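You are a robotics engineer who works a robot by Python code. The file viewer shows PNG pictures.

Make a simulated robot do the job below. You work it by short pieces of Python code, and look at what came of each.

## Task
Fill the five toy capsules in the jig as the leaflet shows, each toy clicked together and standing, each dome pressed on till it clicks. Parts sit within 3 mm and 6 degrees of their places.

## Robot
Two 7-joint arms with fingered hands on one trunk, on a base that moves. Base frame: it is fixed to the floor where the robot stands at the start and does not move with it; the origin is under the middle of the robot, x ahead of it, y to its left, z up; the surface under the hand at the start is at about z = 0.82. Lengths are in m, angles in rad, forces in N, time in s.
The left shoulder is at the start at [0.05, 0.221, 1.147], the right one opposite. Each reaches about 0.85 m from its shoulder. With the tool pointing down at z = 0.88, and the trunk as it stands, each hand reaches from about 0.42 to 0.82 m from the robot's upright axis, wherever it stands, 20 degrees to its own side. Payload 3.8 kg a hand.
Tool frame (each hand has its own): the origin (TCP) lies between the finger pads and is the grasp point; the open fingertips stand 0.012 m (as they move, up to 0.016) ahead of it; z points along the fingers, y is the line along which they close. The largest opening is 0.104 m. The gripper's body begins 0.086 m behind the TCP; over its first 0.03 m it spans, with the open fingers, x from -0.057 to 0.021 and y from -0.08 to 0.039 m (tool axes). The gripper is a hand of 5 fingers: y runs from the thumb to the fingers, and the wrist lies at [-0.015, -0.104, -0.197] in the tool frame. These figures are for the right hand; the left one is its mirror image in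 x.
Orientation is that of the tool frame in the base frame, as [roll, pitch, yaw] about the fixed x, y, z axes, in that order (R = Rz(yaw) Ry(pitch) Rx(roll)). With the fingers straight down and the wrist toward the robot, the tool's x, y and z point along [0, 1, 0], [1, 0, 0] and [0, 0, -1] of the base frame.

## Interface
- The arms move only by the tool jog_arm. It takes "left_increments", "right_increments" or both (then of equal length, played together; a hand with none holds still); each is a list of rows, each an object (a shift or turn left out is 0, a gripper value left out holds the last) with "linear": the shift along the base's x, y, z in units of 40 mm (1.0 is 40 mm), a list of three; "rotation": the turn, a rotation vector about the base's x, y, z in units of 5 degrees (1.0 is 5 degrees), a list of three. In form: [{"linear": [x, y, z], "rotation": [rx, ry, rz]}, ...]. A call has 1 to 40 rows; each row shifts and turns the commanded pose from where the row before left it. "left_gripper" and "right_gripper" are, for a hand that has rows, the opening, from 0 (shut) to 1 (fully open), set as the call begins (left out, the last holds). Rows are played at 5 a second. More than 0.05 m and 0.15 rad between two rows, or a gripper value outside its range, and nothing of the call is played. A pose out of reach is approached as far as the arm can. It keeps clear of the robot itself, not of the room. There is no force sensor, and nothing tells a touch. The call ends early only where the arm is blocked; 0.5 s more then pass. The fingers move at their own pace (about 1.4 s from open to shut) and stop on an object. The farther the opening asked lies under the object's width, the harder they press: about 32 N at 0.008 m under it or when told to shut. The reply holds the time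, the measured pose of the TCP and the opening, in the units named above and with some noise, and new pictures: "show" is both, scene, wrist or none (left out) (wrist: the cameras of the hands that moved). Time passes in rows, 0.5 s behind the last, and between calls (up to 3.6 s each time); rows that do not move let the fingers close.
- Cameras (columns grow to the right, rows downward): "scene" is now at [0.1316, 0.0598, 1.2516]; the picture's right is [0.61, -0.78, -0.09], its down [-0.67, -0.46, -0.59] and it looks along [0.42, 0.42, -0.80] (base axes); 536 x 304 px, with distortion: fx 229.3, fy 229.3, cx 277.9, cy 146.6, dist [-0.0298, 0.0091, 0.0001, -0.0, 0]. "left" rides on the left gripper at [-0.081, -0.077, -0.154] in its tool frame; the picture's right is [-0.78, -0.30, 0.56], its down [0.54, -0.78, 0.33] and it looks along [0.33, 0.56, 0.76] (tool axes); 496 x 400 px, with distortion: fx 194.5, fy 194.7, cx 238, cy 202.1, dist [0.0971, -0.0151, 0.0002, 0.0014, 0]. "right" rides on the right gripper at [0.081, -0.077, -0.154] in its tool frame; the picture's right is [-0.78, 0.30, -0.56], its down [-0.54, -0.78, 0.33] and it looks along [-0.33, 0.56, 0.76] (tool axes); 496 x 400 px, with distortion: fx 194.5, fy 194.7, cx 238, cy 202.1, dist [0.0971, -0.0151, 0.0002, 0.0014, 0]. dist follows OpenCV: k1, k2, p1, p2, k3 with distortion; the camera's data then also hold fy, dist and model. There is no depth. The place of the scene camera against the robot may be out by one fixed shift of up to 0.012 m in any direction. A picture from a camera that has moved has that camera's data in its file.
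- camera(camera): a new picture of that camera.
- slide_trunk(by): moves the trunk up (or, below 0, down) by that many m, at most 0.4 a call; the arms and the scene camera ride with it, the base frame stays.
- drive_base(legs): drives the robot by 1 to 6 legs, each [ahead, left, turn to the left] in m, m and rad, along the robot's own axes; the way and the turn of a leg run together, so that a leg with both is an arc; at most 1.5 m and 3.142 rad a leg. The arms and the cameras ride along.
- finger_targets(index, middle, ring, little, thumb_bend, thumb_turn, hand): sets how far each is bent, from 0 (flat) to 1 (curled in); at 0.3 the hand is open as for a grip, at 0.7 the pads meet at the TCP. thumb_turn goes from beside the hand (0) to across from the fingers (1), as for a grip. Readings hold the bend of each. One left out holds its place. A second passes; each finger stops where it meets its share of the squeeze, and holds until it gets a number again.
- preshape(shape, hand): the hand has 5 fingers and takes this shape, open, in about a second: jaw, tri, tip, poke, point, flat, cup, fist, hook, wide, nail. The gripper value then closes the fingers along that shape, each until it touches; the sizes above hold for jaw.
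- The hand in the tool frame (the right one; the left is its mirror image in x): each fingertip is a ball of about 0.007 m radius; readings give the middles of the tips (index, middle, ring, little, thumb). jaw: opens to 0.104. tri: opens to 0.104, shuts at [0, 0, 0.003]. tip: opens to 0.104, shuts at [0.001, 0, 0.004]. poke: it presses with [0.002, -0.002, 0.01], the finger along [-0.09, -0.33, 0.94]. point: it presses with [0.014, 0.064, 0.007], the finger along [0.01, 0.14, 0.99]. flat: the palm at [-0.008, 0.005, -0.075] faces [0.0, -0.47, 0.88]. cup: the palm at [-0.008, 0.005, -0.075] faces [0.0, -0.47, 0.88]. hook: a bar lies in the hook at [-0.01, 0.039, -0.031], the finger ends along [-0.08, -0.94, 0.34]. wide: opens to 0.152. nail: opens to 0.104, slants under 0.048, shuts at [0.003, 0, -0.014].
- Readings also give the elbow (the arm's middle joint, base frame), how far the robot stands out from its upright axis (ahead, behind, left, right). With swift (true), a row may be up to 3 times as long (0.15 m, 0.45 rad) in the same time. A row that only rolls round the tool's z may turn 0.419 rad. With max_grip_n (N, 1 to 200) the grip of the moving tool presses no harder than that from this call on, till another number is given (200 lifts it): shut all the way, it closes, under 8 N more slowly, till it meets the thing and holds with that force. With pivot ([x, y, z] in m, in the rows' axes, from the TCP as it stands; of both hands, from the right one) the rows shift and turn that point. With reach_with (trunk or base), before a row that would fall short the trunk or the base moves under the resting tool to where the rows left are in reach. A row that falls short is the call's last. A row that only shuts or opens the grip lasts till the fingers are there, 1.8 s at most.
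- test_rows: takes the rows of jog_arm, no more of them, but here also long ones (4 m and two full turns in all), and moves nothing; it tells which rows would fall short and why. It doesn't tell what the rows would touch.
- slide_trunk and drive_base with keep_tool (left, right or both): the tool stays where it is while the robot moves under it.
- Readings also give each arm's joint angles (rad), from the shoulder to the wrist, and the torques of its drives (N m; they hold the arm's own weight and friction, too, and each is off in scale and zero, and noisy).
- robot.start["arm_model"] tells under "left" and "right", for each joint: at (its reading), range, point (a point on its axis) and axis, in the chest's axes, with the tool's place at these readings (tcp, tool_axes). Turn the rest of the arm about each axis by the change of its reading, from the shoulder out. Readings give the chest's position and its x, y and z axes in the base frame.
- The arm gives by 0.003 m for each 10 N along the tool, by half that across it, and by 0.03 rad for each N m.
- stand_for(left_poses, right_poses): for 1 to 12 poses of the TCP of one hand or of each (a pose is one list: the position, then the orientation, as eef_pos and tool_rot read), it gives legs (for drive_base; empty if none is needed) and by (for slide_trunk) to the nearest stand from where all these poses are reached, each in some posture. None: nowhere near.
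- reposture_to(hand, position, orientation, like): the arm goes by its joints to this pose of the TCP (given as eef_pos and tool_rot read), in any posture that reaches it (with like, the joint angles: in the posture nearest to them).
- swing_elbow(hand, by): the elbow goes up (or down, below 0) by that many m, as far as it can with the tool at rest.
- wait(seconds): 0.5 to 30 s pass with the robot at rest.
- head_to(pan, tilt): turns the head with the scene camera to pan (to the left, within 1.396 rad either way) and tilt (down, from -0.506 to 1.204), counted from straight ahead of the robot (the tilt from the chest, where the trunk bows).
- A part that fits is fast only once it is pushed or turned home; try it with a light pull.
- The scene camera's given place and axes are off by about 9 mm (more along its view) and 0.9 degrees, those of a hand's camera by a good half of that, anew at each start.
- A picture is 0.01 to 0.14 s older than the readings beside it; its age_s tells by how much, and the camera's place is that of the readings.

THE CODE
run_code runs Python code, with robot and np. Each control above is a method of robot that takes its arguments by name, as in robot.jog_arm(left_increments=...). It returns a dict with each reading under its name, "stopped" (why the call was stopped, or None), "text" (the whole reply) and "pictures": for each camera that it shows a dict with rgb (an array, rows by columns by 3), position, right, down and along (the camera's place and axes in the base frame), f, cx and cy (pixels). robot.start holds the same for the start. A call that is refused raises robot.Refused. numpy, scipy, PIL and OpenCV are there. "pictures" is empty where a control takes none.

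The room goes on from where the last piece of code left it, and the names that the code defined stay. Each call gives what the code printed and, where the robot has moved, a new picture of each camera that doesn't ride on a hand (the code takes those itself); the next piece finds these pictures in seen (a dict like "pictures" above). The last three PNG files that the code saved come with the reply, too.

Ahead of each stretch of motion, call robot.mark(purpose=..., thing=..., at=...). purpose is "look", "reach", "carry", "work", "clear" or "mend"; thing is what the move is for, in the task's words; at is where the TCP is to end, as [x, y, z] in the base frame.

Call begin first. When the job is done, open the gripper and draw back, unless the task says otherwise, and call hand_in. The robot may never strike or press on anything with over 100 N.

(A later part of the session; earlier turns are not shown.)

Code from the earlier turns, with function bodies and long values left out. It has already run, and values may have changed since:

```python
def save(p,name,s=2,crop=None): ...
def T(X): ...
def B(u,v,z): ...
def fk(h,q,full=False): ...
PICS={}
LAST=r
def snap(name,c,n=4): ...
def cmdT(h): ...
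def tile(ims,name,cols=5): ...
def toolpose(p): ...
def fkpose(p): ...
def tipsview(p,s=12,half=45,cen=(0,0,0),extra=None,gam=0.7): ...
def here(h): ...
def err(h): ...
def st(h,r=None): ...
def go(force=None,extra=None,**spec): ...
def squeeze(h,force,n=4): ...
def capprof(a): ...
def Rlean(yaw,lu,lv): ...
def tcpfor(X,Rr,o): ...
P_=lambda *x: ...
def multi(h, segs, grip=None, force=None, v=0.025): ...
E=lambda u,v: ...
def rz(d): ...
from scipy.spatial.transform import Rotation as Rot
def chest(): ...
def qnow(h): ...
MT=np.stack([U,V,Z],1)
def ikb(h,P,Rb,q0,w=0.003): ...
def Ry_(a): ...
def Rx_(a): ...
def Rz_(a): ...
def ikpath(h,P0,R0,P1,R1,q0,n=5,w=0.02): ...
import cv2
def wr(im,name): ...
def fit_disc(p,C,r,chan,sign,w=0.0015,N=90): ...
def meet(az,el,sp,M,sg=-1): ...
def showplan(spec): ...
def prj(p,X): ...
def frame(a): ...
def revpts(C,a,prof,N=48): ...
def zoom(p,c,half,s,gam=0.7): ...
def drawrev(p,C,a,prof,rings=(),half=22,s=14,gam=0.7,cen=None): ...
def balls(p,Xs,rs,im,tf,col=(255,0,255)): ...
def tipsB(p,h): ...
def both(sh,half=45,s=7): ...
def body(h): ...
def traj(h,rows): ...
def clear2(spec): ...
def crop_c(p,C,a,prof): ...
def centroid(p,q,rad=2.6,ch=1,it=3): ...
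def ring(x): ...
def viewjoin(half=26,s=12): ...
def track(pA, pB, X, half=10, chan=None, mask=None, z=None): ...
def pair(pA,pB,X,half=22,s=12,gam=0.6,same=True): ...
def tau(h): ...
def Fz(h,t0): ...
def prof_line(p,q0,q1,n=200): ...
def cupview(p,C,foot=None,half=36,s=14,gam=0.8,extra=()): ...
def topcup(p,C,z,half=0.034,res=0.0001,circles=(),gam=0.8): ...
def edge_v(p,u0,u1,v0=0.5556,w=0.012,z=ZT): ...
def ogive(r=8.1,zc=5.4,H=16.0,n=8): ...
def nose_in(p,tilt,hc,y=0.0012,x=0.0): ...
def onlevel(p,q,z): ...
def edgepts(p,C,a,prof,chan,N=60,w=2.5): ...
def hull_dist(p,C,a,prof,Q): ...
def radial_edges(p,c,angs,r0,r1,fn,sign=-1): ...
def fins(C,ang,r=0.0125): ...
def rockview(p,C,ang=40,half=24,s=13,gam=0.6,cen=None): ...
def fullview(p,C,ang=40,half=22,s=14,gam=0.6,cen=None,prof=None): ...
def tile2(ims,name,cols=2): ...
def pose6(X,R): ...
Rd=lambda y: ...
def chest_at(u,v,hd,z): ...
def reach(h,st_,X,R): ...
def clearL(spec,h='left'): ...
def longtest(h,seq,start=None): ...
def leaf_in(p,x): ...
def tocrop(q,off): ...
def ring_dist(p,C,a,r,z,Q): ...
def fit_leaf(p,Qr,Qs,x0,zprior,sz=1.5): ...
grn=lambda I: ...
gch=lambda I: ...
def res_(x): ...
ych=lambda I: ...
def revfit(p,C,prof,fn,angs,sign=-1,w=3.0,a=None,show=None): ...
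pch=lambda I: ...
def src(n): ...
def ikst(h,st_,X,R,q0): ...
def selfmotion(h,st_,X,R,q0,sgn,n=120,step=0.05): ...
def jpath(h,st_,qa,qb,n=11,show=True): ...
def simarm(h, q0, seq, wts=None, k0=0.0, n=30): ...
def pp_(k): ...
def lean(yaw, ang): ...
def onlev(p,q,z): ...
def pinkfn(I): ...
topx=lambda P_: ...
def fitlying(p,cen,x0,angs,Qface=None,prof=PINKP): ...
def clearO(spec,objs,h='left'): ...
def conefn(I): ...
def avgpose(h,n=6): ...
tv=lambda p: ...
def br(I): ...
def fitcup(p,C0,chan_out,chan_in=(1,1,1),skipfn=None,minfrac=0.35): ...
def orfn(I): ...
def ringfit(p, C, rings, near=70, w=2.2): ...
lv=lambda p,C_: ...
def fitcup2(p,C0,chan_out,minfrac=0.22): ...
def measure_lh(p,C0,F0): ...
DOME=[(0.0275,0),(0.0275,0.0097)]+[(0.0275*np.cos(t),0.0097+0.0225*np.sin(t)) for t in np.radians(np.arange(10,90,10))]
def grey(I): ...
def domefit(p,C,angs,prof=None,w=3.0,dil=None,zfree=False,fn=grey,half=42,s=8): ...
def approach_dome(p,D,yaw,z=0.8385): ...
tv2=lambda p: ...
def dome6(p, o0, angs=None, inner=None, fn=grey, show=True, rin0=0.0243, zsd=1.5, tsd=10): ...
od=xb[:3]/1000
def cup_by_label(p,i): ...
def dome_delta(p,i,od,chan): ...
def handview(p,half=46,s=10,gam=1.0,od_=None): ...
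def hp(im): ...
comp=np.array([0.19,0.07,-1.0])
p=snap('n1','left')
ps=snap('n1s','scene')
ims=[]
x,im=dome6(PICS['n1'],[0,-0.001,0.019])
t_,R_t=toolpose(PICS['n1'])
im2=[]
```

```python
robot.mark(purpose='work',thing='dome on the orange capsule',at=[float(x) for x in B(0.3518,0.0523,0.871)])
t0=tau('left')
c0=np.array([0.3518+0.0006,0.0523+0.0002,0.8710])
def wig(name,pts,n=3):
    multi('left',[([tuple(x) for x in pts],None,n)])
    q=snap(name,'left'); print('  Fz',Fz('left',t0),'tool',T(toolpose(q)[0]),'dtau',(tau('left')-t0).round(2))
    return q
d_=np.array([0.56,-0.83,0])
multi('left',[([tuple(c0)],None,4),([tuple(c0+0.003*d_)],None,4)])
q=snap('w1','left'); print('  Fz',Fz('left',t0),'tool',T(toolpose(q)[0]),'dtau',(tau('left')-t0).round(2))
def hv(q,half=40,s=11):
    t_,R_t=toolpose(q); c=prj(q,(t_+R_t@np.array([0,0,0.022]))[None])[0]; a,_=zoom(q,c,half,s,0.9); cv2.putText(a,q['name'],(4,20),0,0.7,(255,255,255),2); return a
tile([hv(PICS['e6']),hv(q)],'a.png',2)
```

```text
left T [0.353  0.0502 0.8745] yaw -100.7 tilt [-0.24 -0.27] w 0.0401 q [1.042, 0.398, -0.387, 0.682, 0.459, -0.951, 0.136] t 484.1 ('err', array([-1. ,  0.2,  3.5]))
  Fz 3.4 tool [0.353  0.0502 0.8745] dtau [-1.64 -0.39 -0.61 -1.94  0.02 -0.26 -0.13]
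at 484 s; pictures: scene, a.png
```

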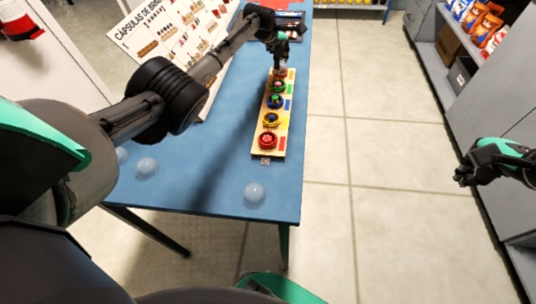

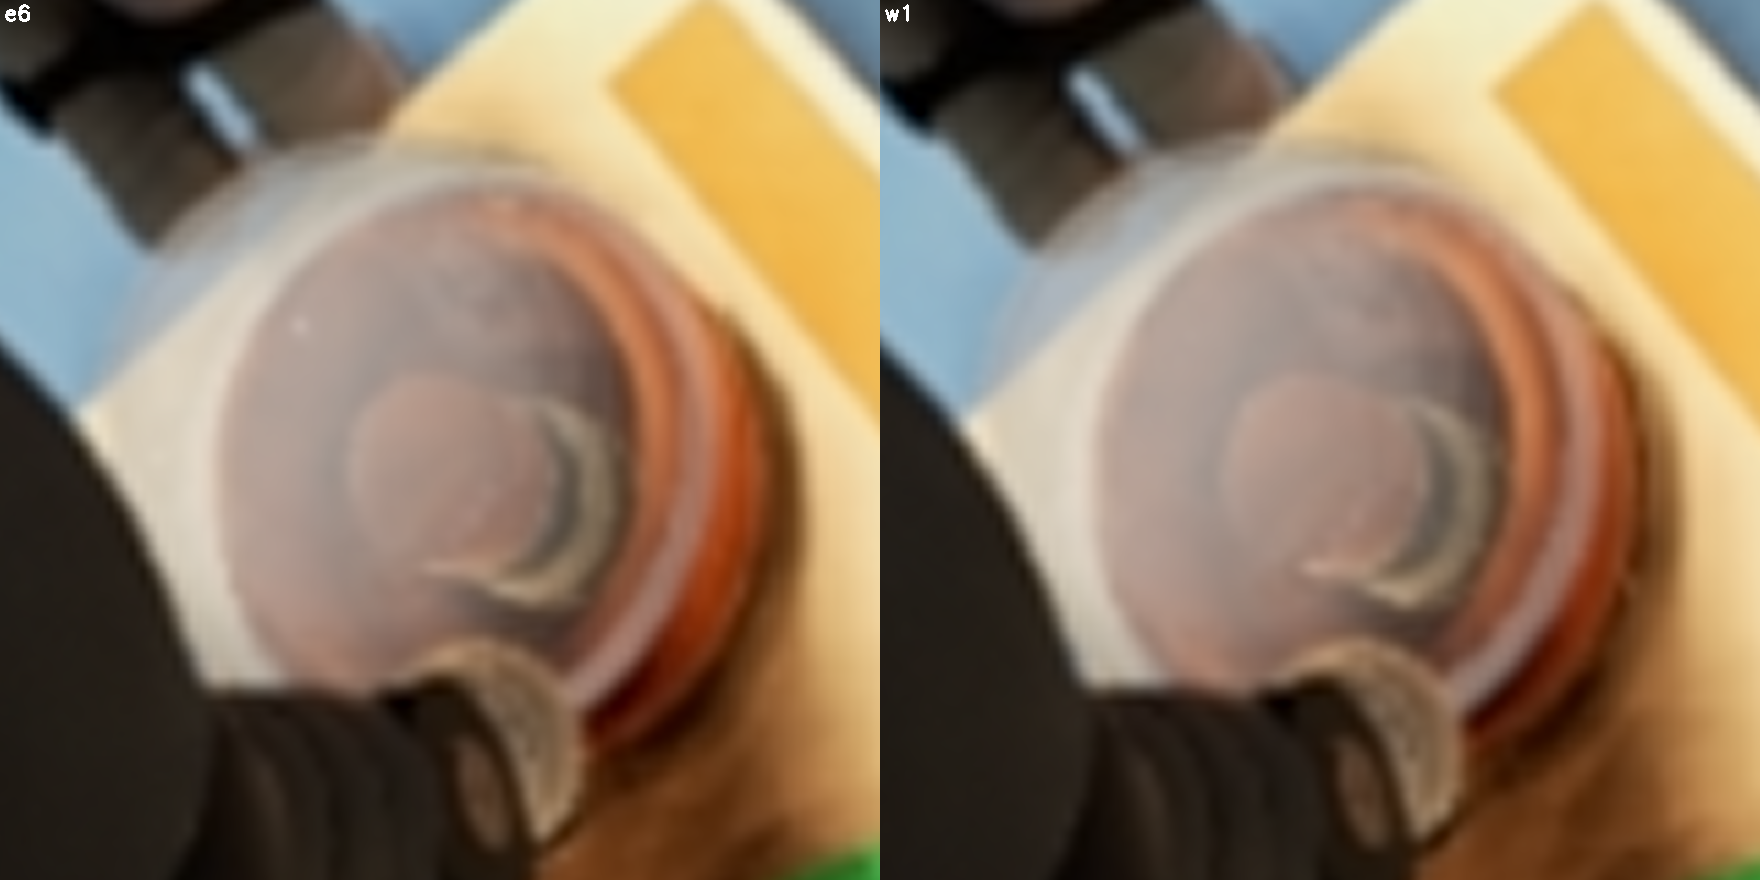

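```python
def shift_of(qa,qb,c,half,mask=None):
    A,_=zoom(qa,c,half,4,1.0); Bq,_=zoom(qb,c,half,4,1.0)
    fa=(A[...,0].astype(np.float32)-A[...,2]); fb=(Bq[...,0].astype(np.float32)-Bq[...,2])
    W=np.eye(2,3,dtype=np.float32)
    m=None if mask is None else mask(fa.shape[0]).astype(np.uint8)
    cc,W=cv2.findTransformECC(fa,fb,W,cv2.MOTION_TRANSLATION,(3,100,1e-6),m,3)
    return (W[:,2]/4).round(2)
qa=PICS['e6']; t_,R_t=toolpose(qa); cc_=prj(qa,(t_+R_t@np.array([0,0,0.022]))[None])[0]
def rel(q):
    # toy/cup inside vs. label, in px, relative to e6
    print(q['name'],'toy',shift_of(qa,q,cc_+[3,3],13),'cup far',shift_of(qa,q,cc_+[-14,-10],12),'label',shift_of(qa,q,cc_+[23,-30],10))
for n in ['e3','e5','e7','w1']: rel(PICS[n])
ang0=np.arctan2(d_[1],d_[0])
def cp(a,r=0.004): return c0+r*np.array([np.cos(ang0+a),np.sin(ang0+a),0])
q2=wig('w2',[cp(0),cp(0.5),cp(1.0),cp(1.57)],4); rel(q2)
tile([hv(PICS['w1']),hv(q2)],'a.png',2)
```

```text
e3 toy [-0.59  0.21] cup far [-0.09  0.56] label [-0.77  1.62]
e5 toy [ 0.47 -0.05] cup far [0.09 0.11] label [ 0.33 -0.13]
e7 toy [-0.16  0.03] cup far [-0.24  0.08] label [0.04 0.02]
w1 toy [-0.68  0.08] cup far [-0.07  0.61] label [0.58 0.66]
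left T [0.353  0.0536 0.8749] yaw -100.8 tilt [-0.24 -0.28] w 0.0399 q [1.012, 0.414, -0.382, 0.737, 0.459, -0.967, 0.15] t 485.4 ('err', array([-2.7, -1.1,  3.9]))
  Fz 5.2 tool [0.353  0.0536 0.8749] dtau [-2.58  0.18 -0.88 -2.58 -0.23 -0.63 -0.21]
w2 toy [-0.15 -0.84] cup far [ 0.04 -0.46] label [ 1.42 -1.98]
at 485 s; pictures: scene, a.png
```

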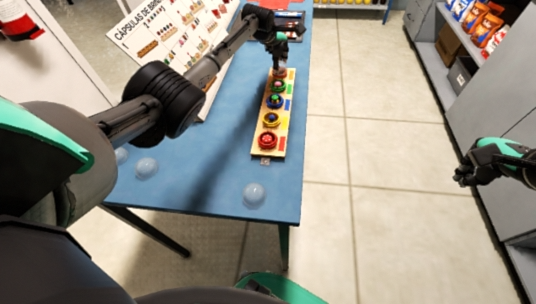

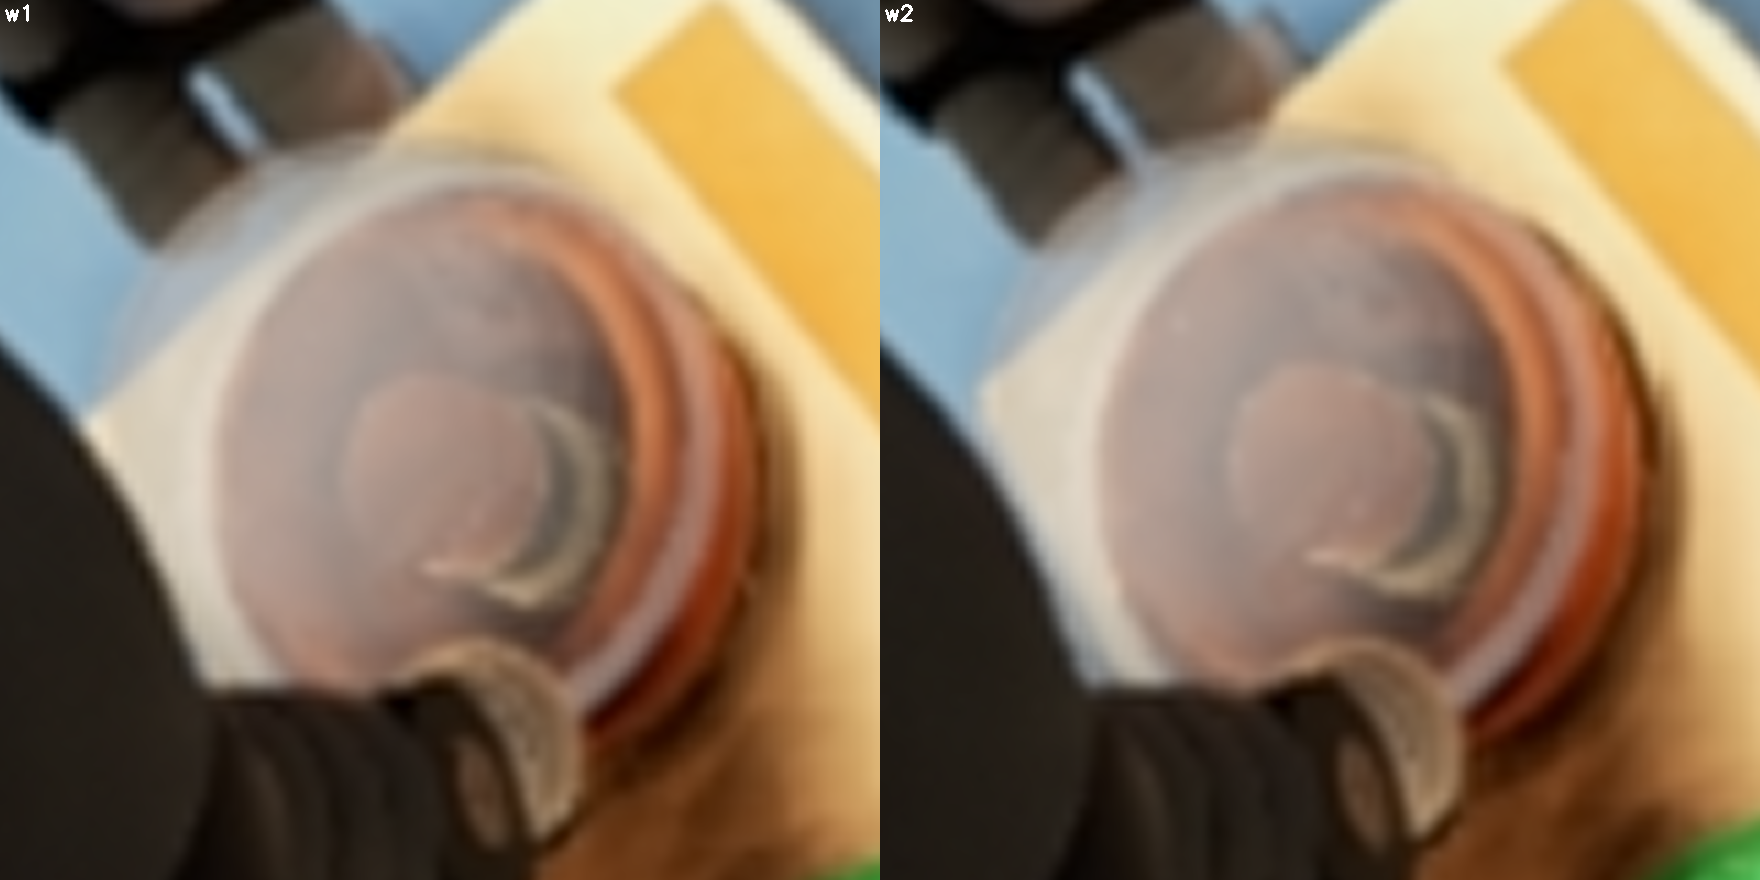

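```python
cz=np.array([0.3518,0.0521,0.8745])
multi('left',[([tuple(cz+comp*0.004)],None,2),([tuple(cz+comp*0.026)],None,6)])
q=snap('w3','left'); print('  Fz',Fz('left',t0),'tool',T(toolpose(q)[0]),'dtau',(tau('left')-t0).round(2),LAST['stopped']); rel(q)
tile([hv(PICS['e6']),hv(q)],'a.png',2)
```

```text
left T [0.3503 0.0515 0.8712] yaw -100.8 tilt [-0.68 -1.11] w 0.0415 q [1.033, 0.393, -0.38, 0.672, 0.459, -0.92, 0.131] t 487.3 ('err', array([-6.5, -2.4, 22.7]))
  Fz 27.4 tool [0.3503 0.0515 0.8712] dtau [-18.32  -2.16  -4.82 -11.4   -0.24  -2.52  -0.37] None
w3 toy [-1.99  0.94] cup far [-1.41  0.86] label [-0.36  0.3 ]
at 487 s; pictures: scene, a.png
```

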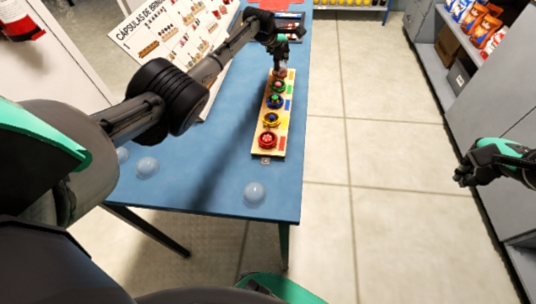

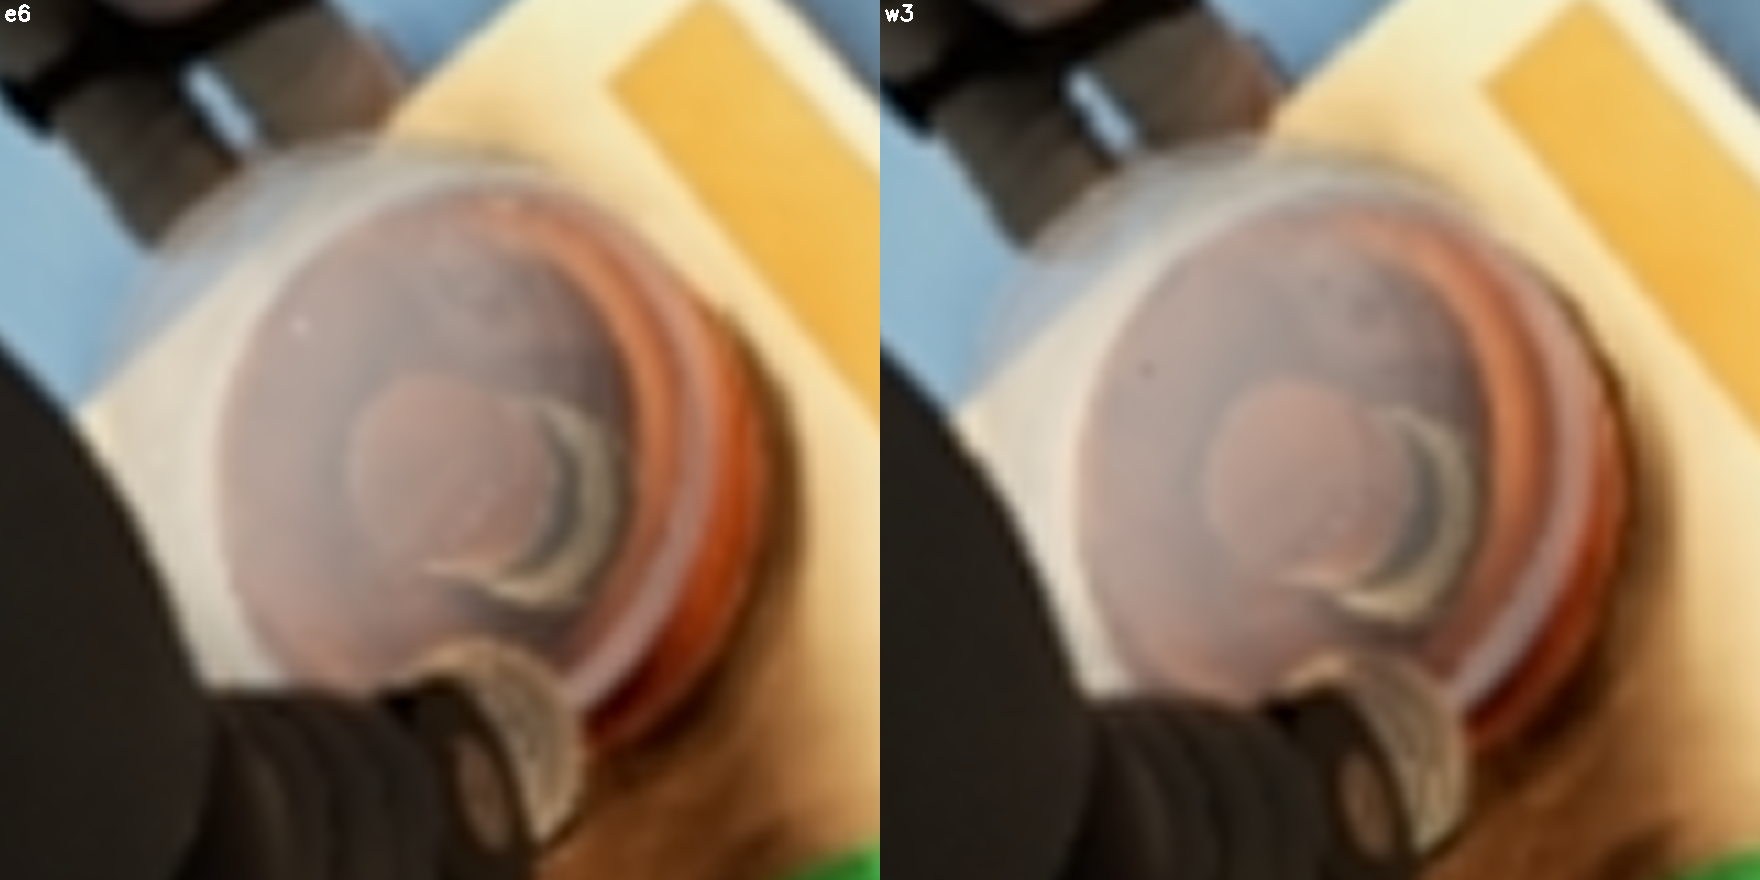

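```python
cs=np.array([0.3515,0.0520,0.8718])
multi('left',[([tuple(cs+comp*0.001)],None,6),([tuple(cs+[0,0,0.003])],None,3)])
q=snap('w4','left'); print('  Fz',Fz('left',t0),'tool',T(toolpose(q)[0]),'dtau',(tau('left')-t0).round(2),LAST['stopped']); rel(q)
tile([hv(PICS['w3']),hv(q)],'a.png',2)
```

```text
left T [0.3507 0.0525 0.8758] yaw -100.9 tilt [-0.08 -0.06] w 0.0405 q [1.031, 0.398, -0.382, 0.71, 0.45, -0.969, 0.147] t 489.3 ('err', array([-0.8,  0.5,  1. ]))
  Fz -0.1 tool [0.3507 0.0525 0.8758] dtau [ 0.03 -0.02  0.09 -0.1   0.1   0.06 -0.02] None
w4 toy [-0.63  0.47] cup far [0.01 0.17] label [-0.6   0.47]
at 489 s; pictures: scene, a.png
```

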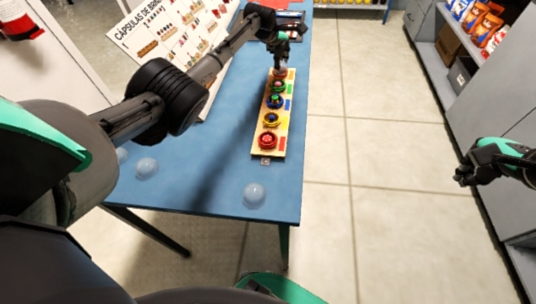

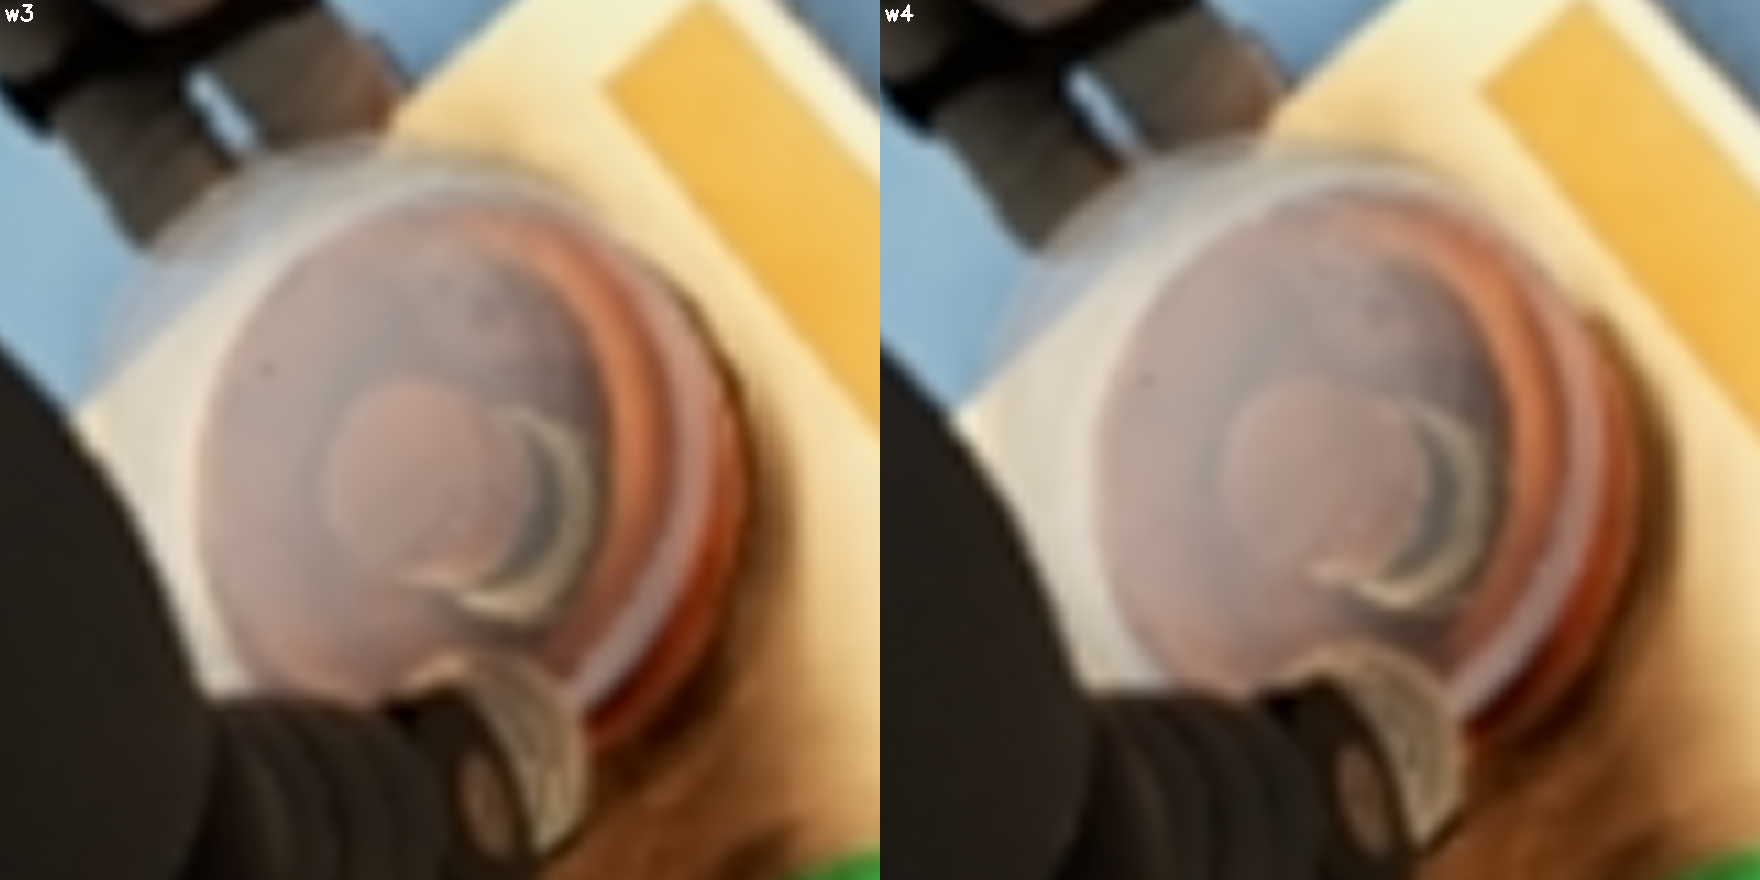

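```python
multi('left',[([tuple(cs+[0,0,0.0065])],None,3)])
q=snap('w5','left'); print('  Fz',Fz('left',t0),'tool',T(toolpose(q)[0]),'dtau',(tau('left')-t0).round(2),LAST['stopped']); rel(q); rel(PICS['e8'])
tile([hv(PICS['w4']),hv(q)],'a.png',2)
```

```text
left T [0.3498 0.052  0.8787] yaw -100.8 tilt [-0.08 -0.  ] w 0.0405 q [1.033, 0.4, -0.382, 0.716, 0.45, -0.976, 0.148] t 490.2 ('err', array([-1.7, -0. ,  0.4]))
  Fz -0.1 tool [0.3498 0.052  0.8787] dtau [ 0.73  0.29  0.35 -0.68  0.12  0.06 -0.06] None
w5 toy [0.79 1.06] cup far [0.8  0.71] label [0.41 1.42]
e8 toy [1.99 0.25] cup far [1.45 0.5 ] label [1.53 1.1 ]
at 490 s; pictures: scene, a.png
```

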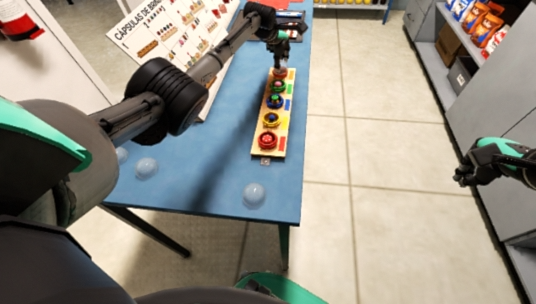

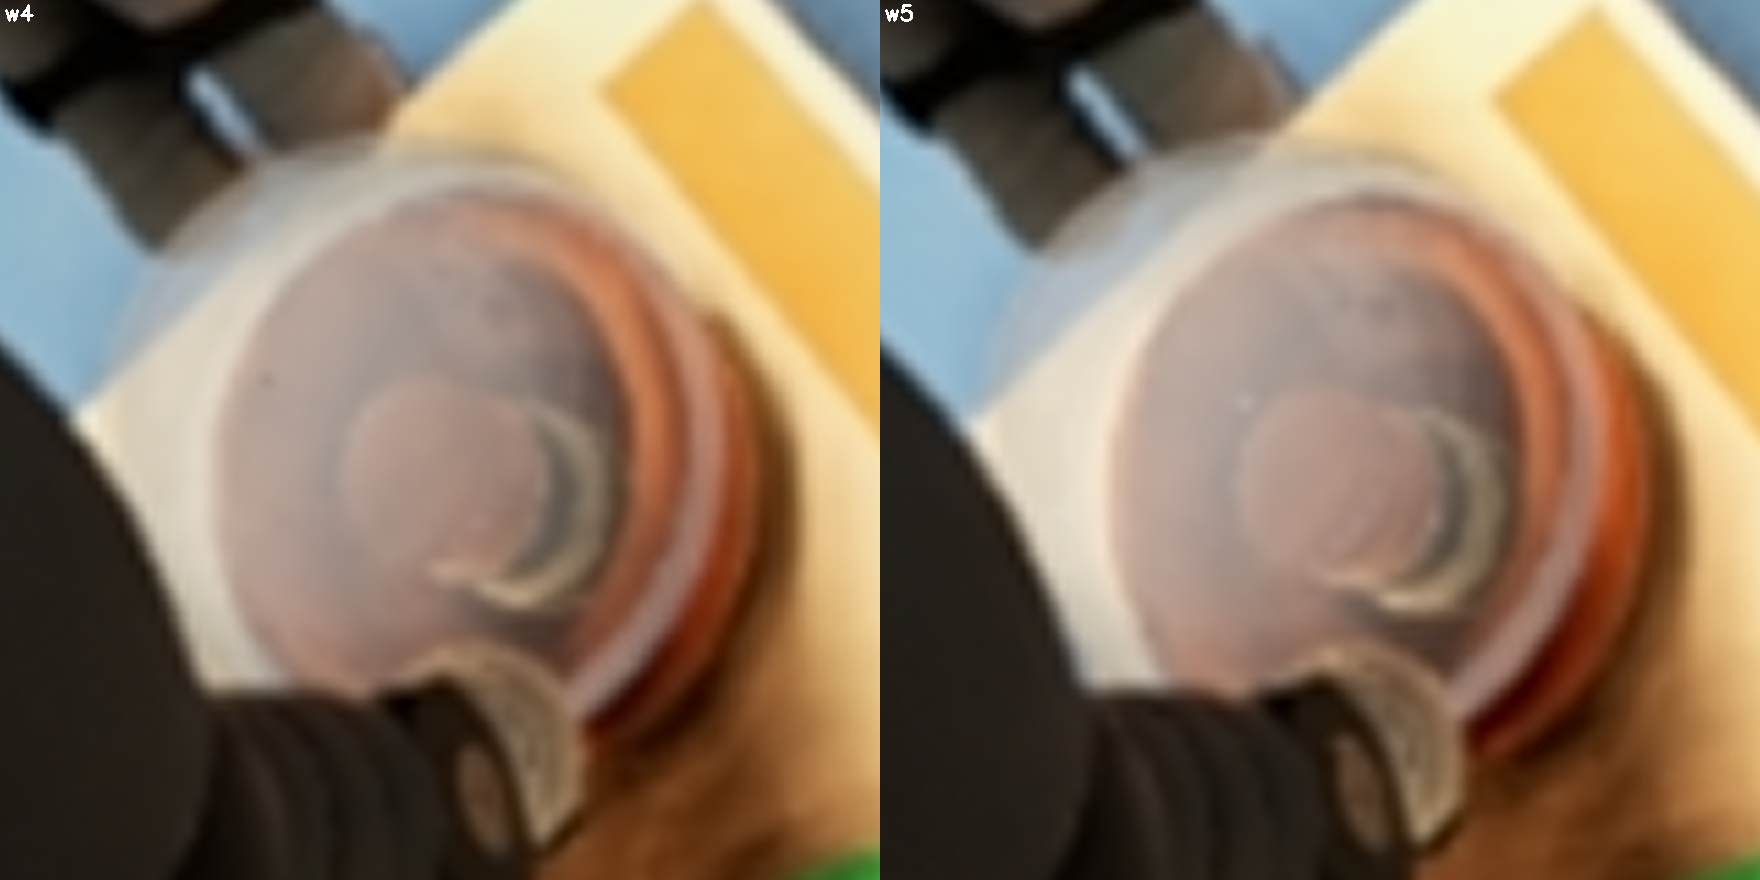

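```python
comp=np.array([0.16,0.06,-1.])
cz=np.array([0.3518,0.0521,0.8745])
multi('left',[([tuple(cz+comp*0.002)],None,3),([tuple(cz+comp*0.036)],None,9)])
q=snap('w6','left'); print('  Fz',Fz('left',t0),'tool',T(toolpose(q)[0]),'dtau',(tau('left')-t0).round(2),LAST['stopped'],LAST['left_fingertips']); rel(q)
tile([hv(PICS['w3']),hv(q)],'a.png',2)
```

```text
left T [0.3488 0.0517 0.8691] yaw -100.8 tilt [-0.84 -1.64] w 0.0433 q [1.04, 0.384, -0.375, 0.646, 0.457, -0.895, 0.122] t 492.9 ('err', array([-8.8, -2.5, 30.6]))
  Fz 36.7 tool [0.3488 0.0517 0.8691] dtau [-24.72  -1.19  -5.89 -15.5   -0.89  -3.46  -0.53] None [[-0.0089, 0.0244, 0.0032], [0.0084, 0.0248, 0.0021], [0.0249, -0.0034, -0.0667], [0.0362, -0.0062, -0.07], [-0.0006, -0.0344, 0.0028]]
w6 toy [-2.34  1.08] cup far [-2.47  1.65] label [-1.39  1.46]
at 493 s; pictures: scene, a.png
```

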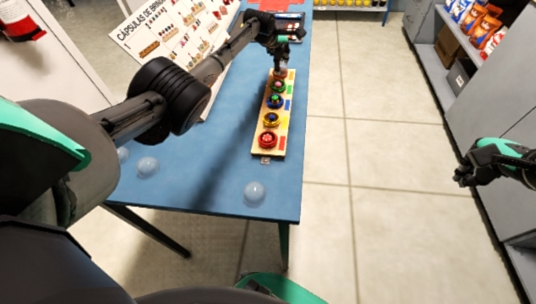

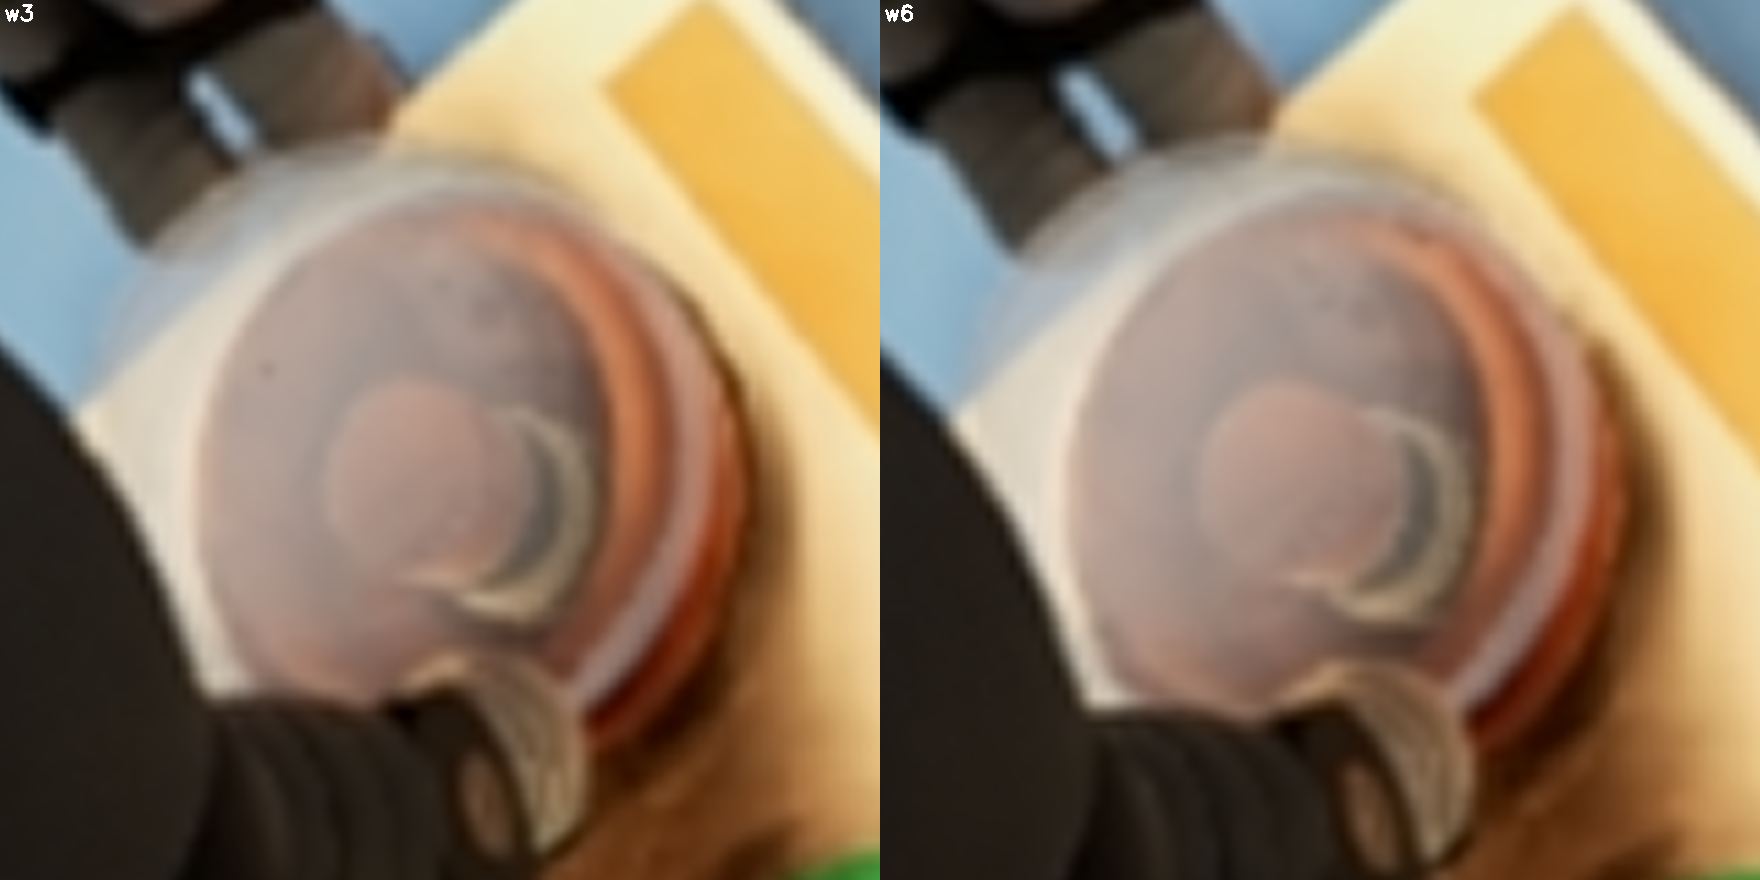

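```python
def wrench(h,t0,r=None):
    r=r or LAST
    c,Rc=chest(); p,Rt,pts_,ax=fk(h,np.array(r[h+'_joint angles']),True)
    p=p+Rt@np.array([0,0,0.02])
    Jv=np.array([np.cross(ax[i],p-pts_[i]) for i in range(7)])@Rc.T@MT
    Jw=np.array(ax)@Rc.T@MT
    dt=np.array(r[h+'_joint torques'])-t0
    w=1/np.array([0.8,0.5,0.5,0.6,0.12,0.15,0.08])
    f3=np.linalg.lstsq(Jv*w[:,None],-dt*w,rcond=None)[0]
    A=np.r_[np.c_[Jv,Jw]*w[:,None],np.c_[np.zeros((3,3)),np.eye(3)/0.3]]
    f6=np.linalg.lstsq(A,np.r_[-dt*w,0,0,0],rcond=None)[0]
    return f3.round(1),f6.round(2)
for n in ['e5','e6','e7','w1','w2','w3','w4','w5','w6']:
    print(n,*wrench('left',t0,PICS[n]['r']))
```

```text
e5 [1.3 1.1 6.4] [ 1.44  1.32  6.39 -0.05  0.03  0.08]
e6 [ 0.4  0.2 13.2] [ 0.32  0.4  13.2  -0.05 -0.06  0.23]
e7 [-0.3 -0.4 20.5] [-0.3  -0.42 20.45  0.   -0.02  0.11]
w1 [0.1 0.6 3.8] [ 0.09  0.87  3.83 -0.06 -0.02  0.13]
w2 [-1.2 -0.2  4.6] [-0.98 -0.01  4.58 -0.05  0.05  0.1 ]
w3 [ 0.3  3.9 30.3] [ 0.35  4.1  30.35 -0.05 -0.01  0.14]
w4 [0.3 0.1 0.1] [ 0.03  0.24  0.15 -0.01 -0.08  0.08]
w5 [-0.  -0.1 -0.5] [-0.51  0.35 -0.22 -0.08 -0.17  0.16]
w6 [-1.7  5.8 40.2] [-1.54  6.01 40.21 -0.04  0.03  0.08]
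at 493 s; pictures: none, as the robot has not moved
```

```python
cs=np.array([0.3515,0.0525,0.8718])
multi('left',[([tuple(cs+comp*0.001)],None,8)])
q0=snap('w7','left'); print('  Fz',wrench('left',t0)[0],'tool',T(toolpose(q0)[0])); rel(q0)
multi('left',[([tuple(cs+[0,0,0.005])],None,3)])
q=snap('w8','left'); print('  Fz',wrench('left',t0)[0],'tool',T(toolpose(q)[0]),LAST['stopped']); rel(q)
tile([hv(q0),hv(q)],'a.png',2)
```

```text
left T [0.3502 0.0519 0.8731] yaw -100.7 tilt [-0.21 -0.27] w 0.0406 q [1.025, 0.396, -0.374, 0.71, 0.445, -0.96, 0.145] t 494.9 ('err', array([-1.5, -0.7,  2.3]))
  Fz [ 0.1 -0.1  3.4] tool [0.3502 0.0519 0.8731]
w7 toy [-1.28  0.58] cup far [-0.78  0.41] label [-0.57  0.24]
left T [0.3509 0.0529 0.8756] yaw -100.9 tilt [-0.14  0.07] w 0.0405 q [1.026, 0.398, -0.374, 0.719, 0.445, -0.976, 0.145] t 496.0 ('err', array([-0.6,  0.4, -1.2]))
  Fz [-0.1 -0.6 -0.4] tool [0.3509 0.0529 0.8756] None
w8 toy [-0.98  0.98] cup far [-0.62  0.84] label [0.04 0.22]
at 496 s; pictures: scene, a.png
```

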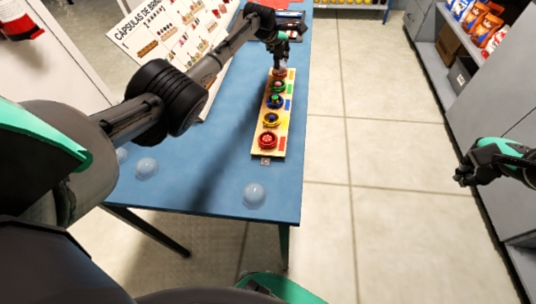

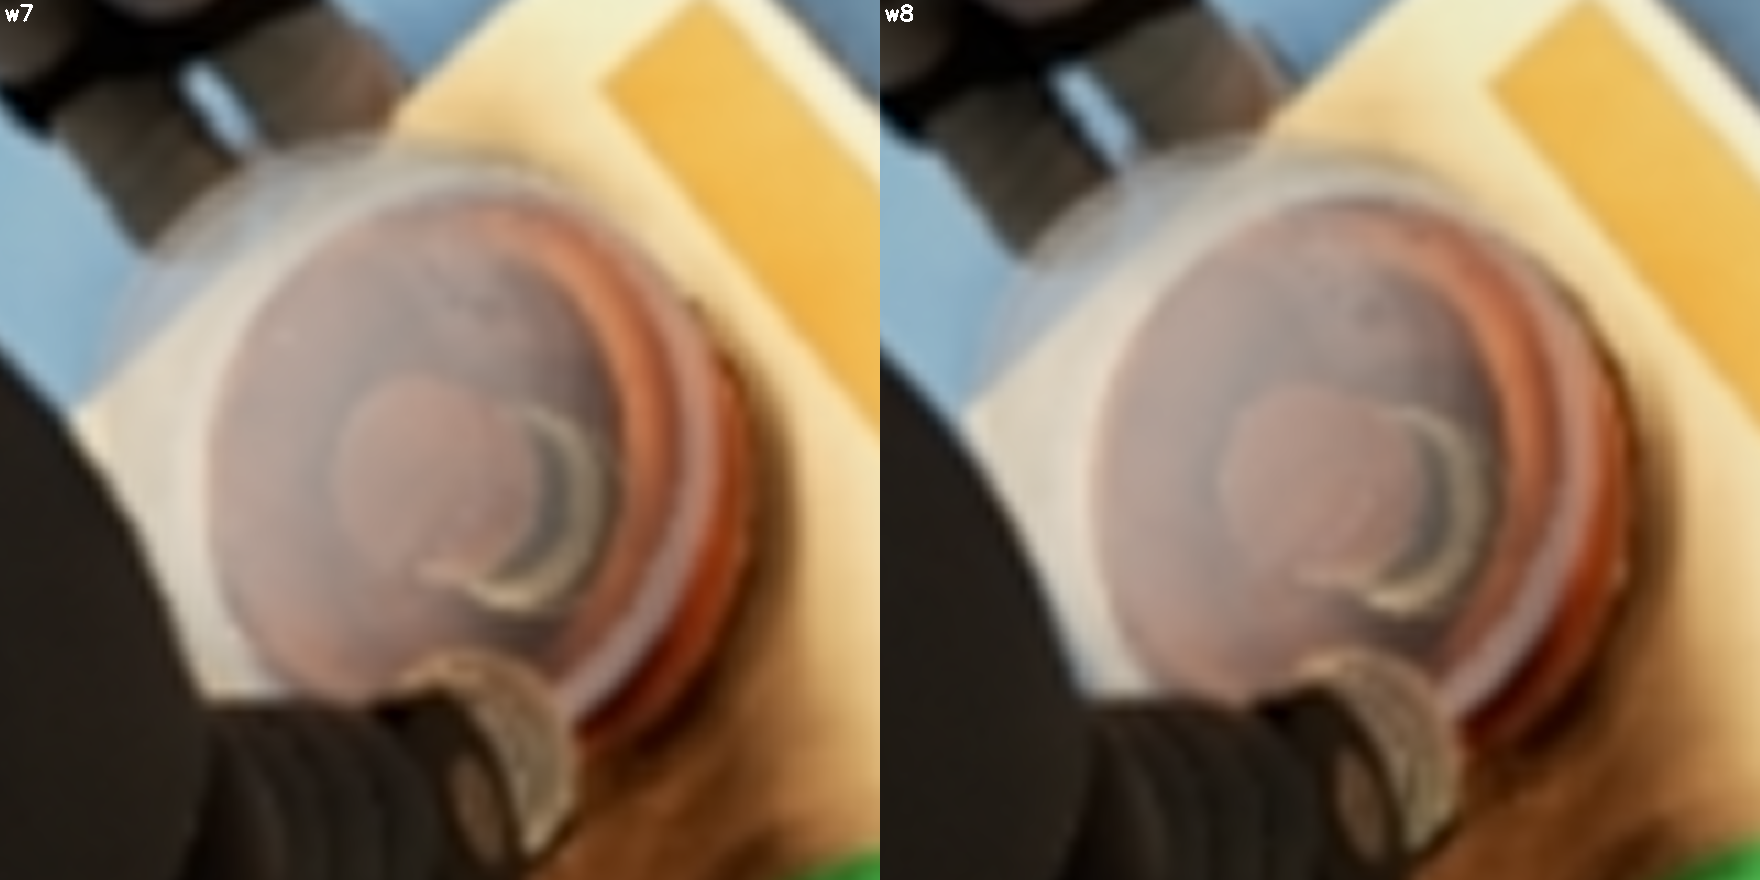

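```python
multi('left',[([tuple(cs+[0,0,0.0085])],None,3)])
q=snap('w9','left'); print('  Fz',wrench('left',t0)[0],'tool',T(toolpose(q)[0]),LAST['stopped']); rel(q)
tile([hv(PICS['w8']),hv(q)],'a.png',2)
```

```text
left T [0.3506 0.0526 0.8818] yaw -100.8 tilt [-0.14 -0.05] w 0.0405 q [1.026, 0.401, -0.374, 0.733, 0.445, -0.986, 0.15] t 496.9 ('err', array([-0.9,  0.1,  1.5]))
  Fz [0.3 0.2 0.6] tool [0.3506 0.0526 0.8818] None
w9 toy [0.76 1.78] cup far [0.7  1.54] label [1.39 1.51]
at 497 s; pictures: scene, a.png
```

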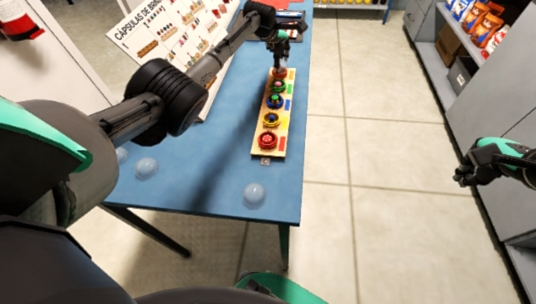

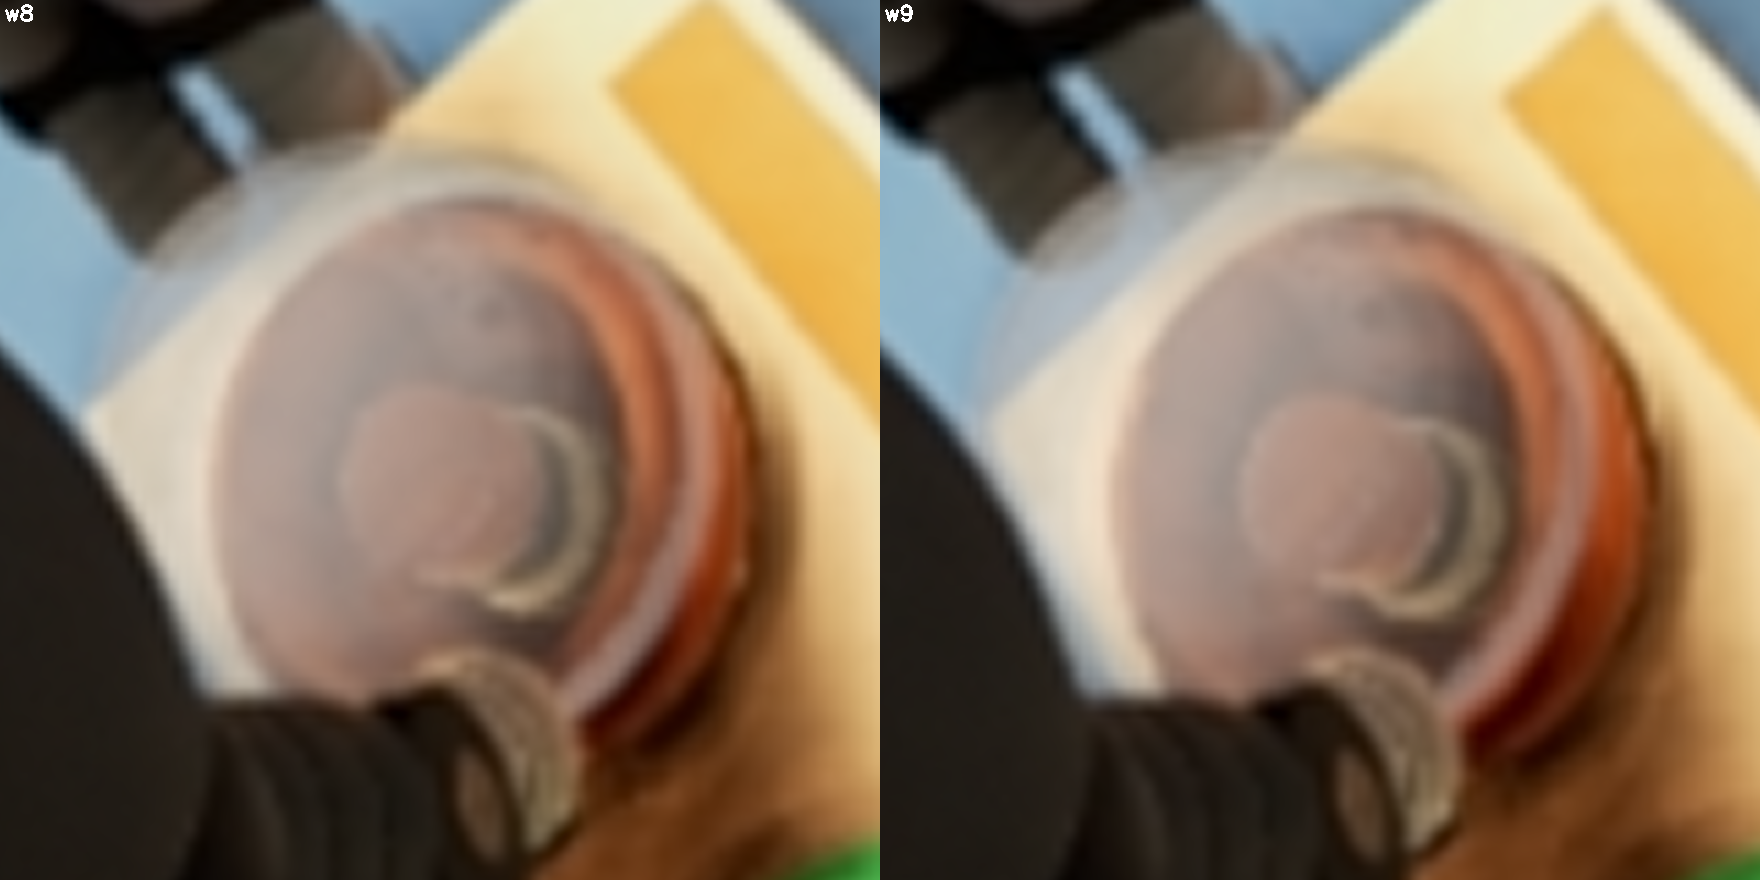

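```python
print(list(PICS.keys()))
q=snap('w9b','left',n=10)
c=prj(q,B(0.349,0.127,0.850)[None])[0]
a,_=zoom(q,c,50,16,0.6)
wr(a,'a.png')
```

```text
['S0', 'S1', 'S2', 'L0', 'L2', 'R0', 'R2', 'L3', 'R3', 'S3', 'L4', 'R4', 'L5', 'R5', 'L6', 'R6', 'L7', 'R7', 'R8', 'S8', 'R9', 'R10', 'L11', 'R11', 'L12', 'L13', 'R13', 'L14', 'R14', 'R15', 'R16', 'L17', 'R17', 'L18', 'R18', 'L19', 'R19', 'R20', 'L21', 'R21', 'L22', 'R22', 'L23', 'R23', 'R24', 'L24', 'R25', 'R26', 'R27', 'R28', 'R29', 'R30', 'S31', 'S32', 'L32', 'L33', 'L34', 'L35', 'L36', 'L37', 'S37', 'R37', 'L38', 'S38', 'L39', 'L40', 'L41', 'L42', 'L43', 'S43', 'R43', 'L44', 'S44', 'L45', 'S45', 'L46', 'S46', 'L47', 'S47', 'L48', 'L49', 'L50', 'L51', 'L52', 'L53', 'L54', 'L55', 'L56', 'L57', 'L58', 'pl', 'ps', 'pa', 'pb', 'pc', 'pr', 'p1', 'p2', 'pl2', 'pr2', 'pl3', 'pr3', 'pl4', 'pr4', 'pl5', 'pr5', 'pl6', 'pr6', 'pl7', 'pr7', 'pl8', 'pr8', 'pl9', 'pr9', 'pl10', 'pr10', 'pg', 'plg', 'ph', 'plh', 'pi', 'pli', 'p3', 'p4', 'p5', 'p6', 'pn0', 'pd', 'pe', 'pf', 'pj', 'pk', 'pm', 'pn', 'po', 'pp', 'pq', 'p7', 'p8', 'p9', 'pa0', 'pf2', 's_res', 'l_res', 'n0', 'sn0', 'n1', 'n2', 'n3', 'n4', 'n5', 'n6', 'n7', 'n8', 'n9', 'na', 'nb', 'nc', 'nd', 'ne', 'ne2', 'nf', 'ng', 'nh', 'ni', 'nj', 'nk', 'nl', 'nm', 'nn', 'no', 'np', 'snp', 'q1', 'q2', 'q3', 'q4', 'q5', 'r1', 'r2', 'r3', 'r4', 'r5', 'r6', 'r7', 'r8', 'r9', 'ra', 'rb', 'rc', 'rd', 're', 'rf', 'rg', 'rh', 's1', 's2', 's3', 's4', 's5', 's6', 's7', 's8', 's9', 'sa', 'sb', 'sc', 'sd', 'se', 'd1a', 'd1b', 'd1c', 'd1d', 'd1e', 'sd1e', 'e1', 'e2', 'e3', 'e4', 'e5', 'e6', 'e7', 'e8', 'n1s', 'w1', 'w2', 'w3', 'w4', 'w5', 'w6', 'w7', 'w8', 'w9']
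at 497 s; pictures: a.png
```

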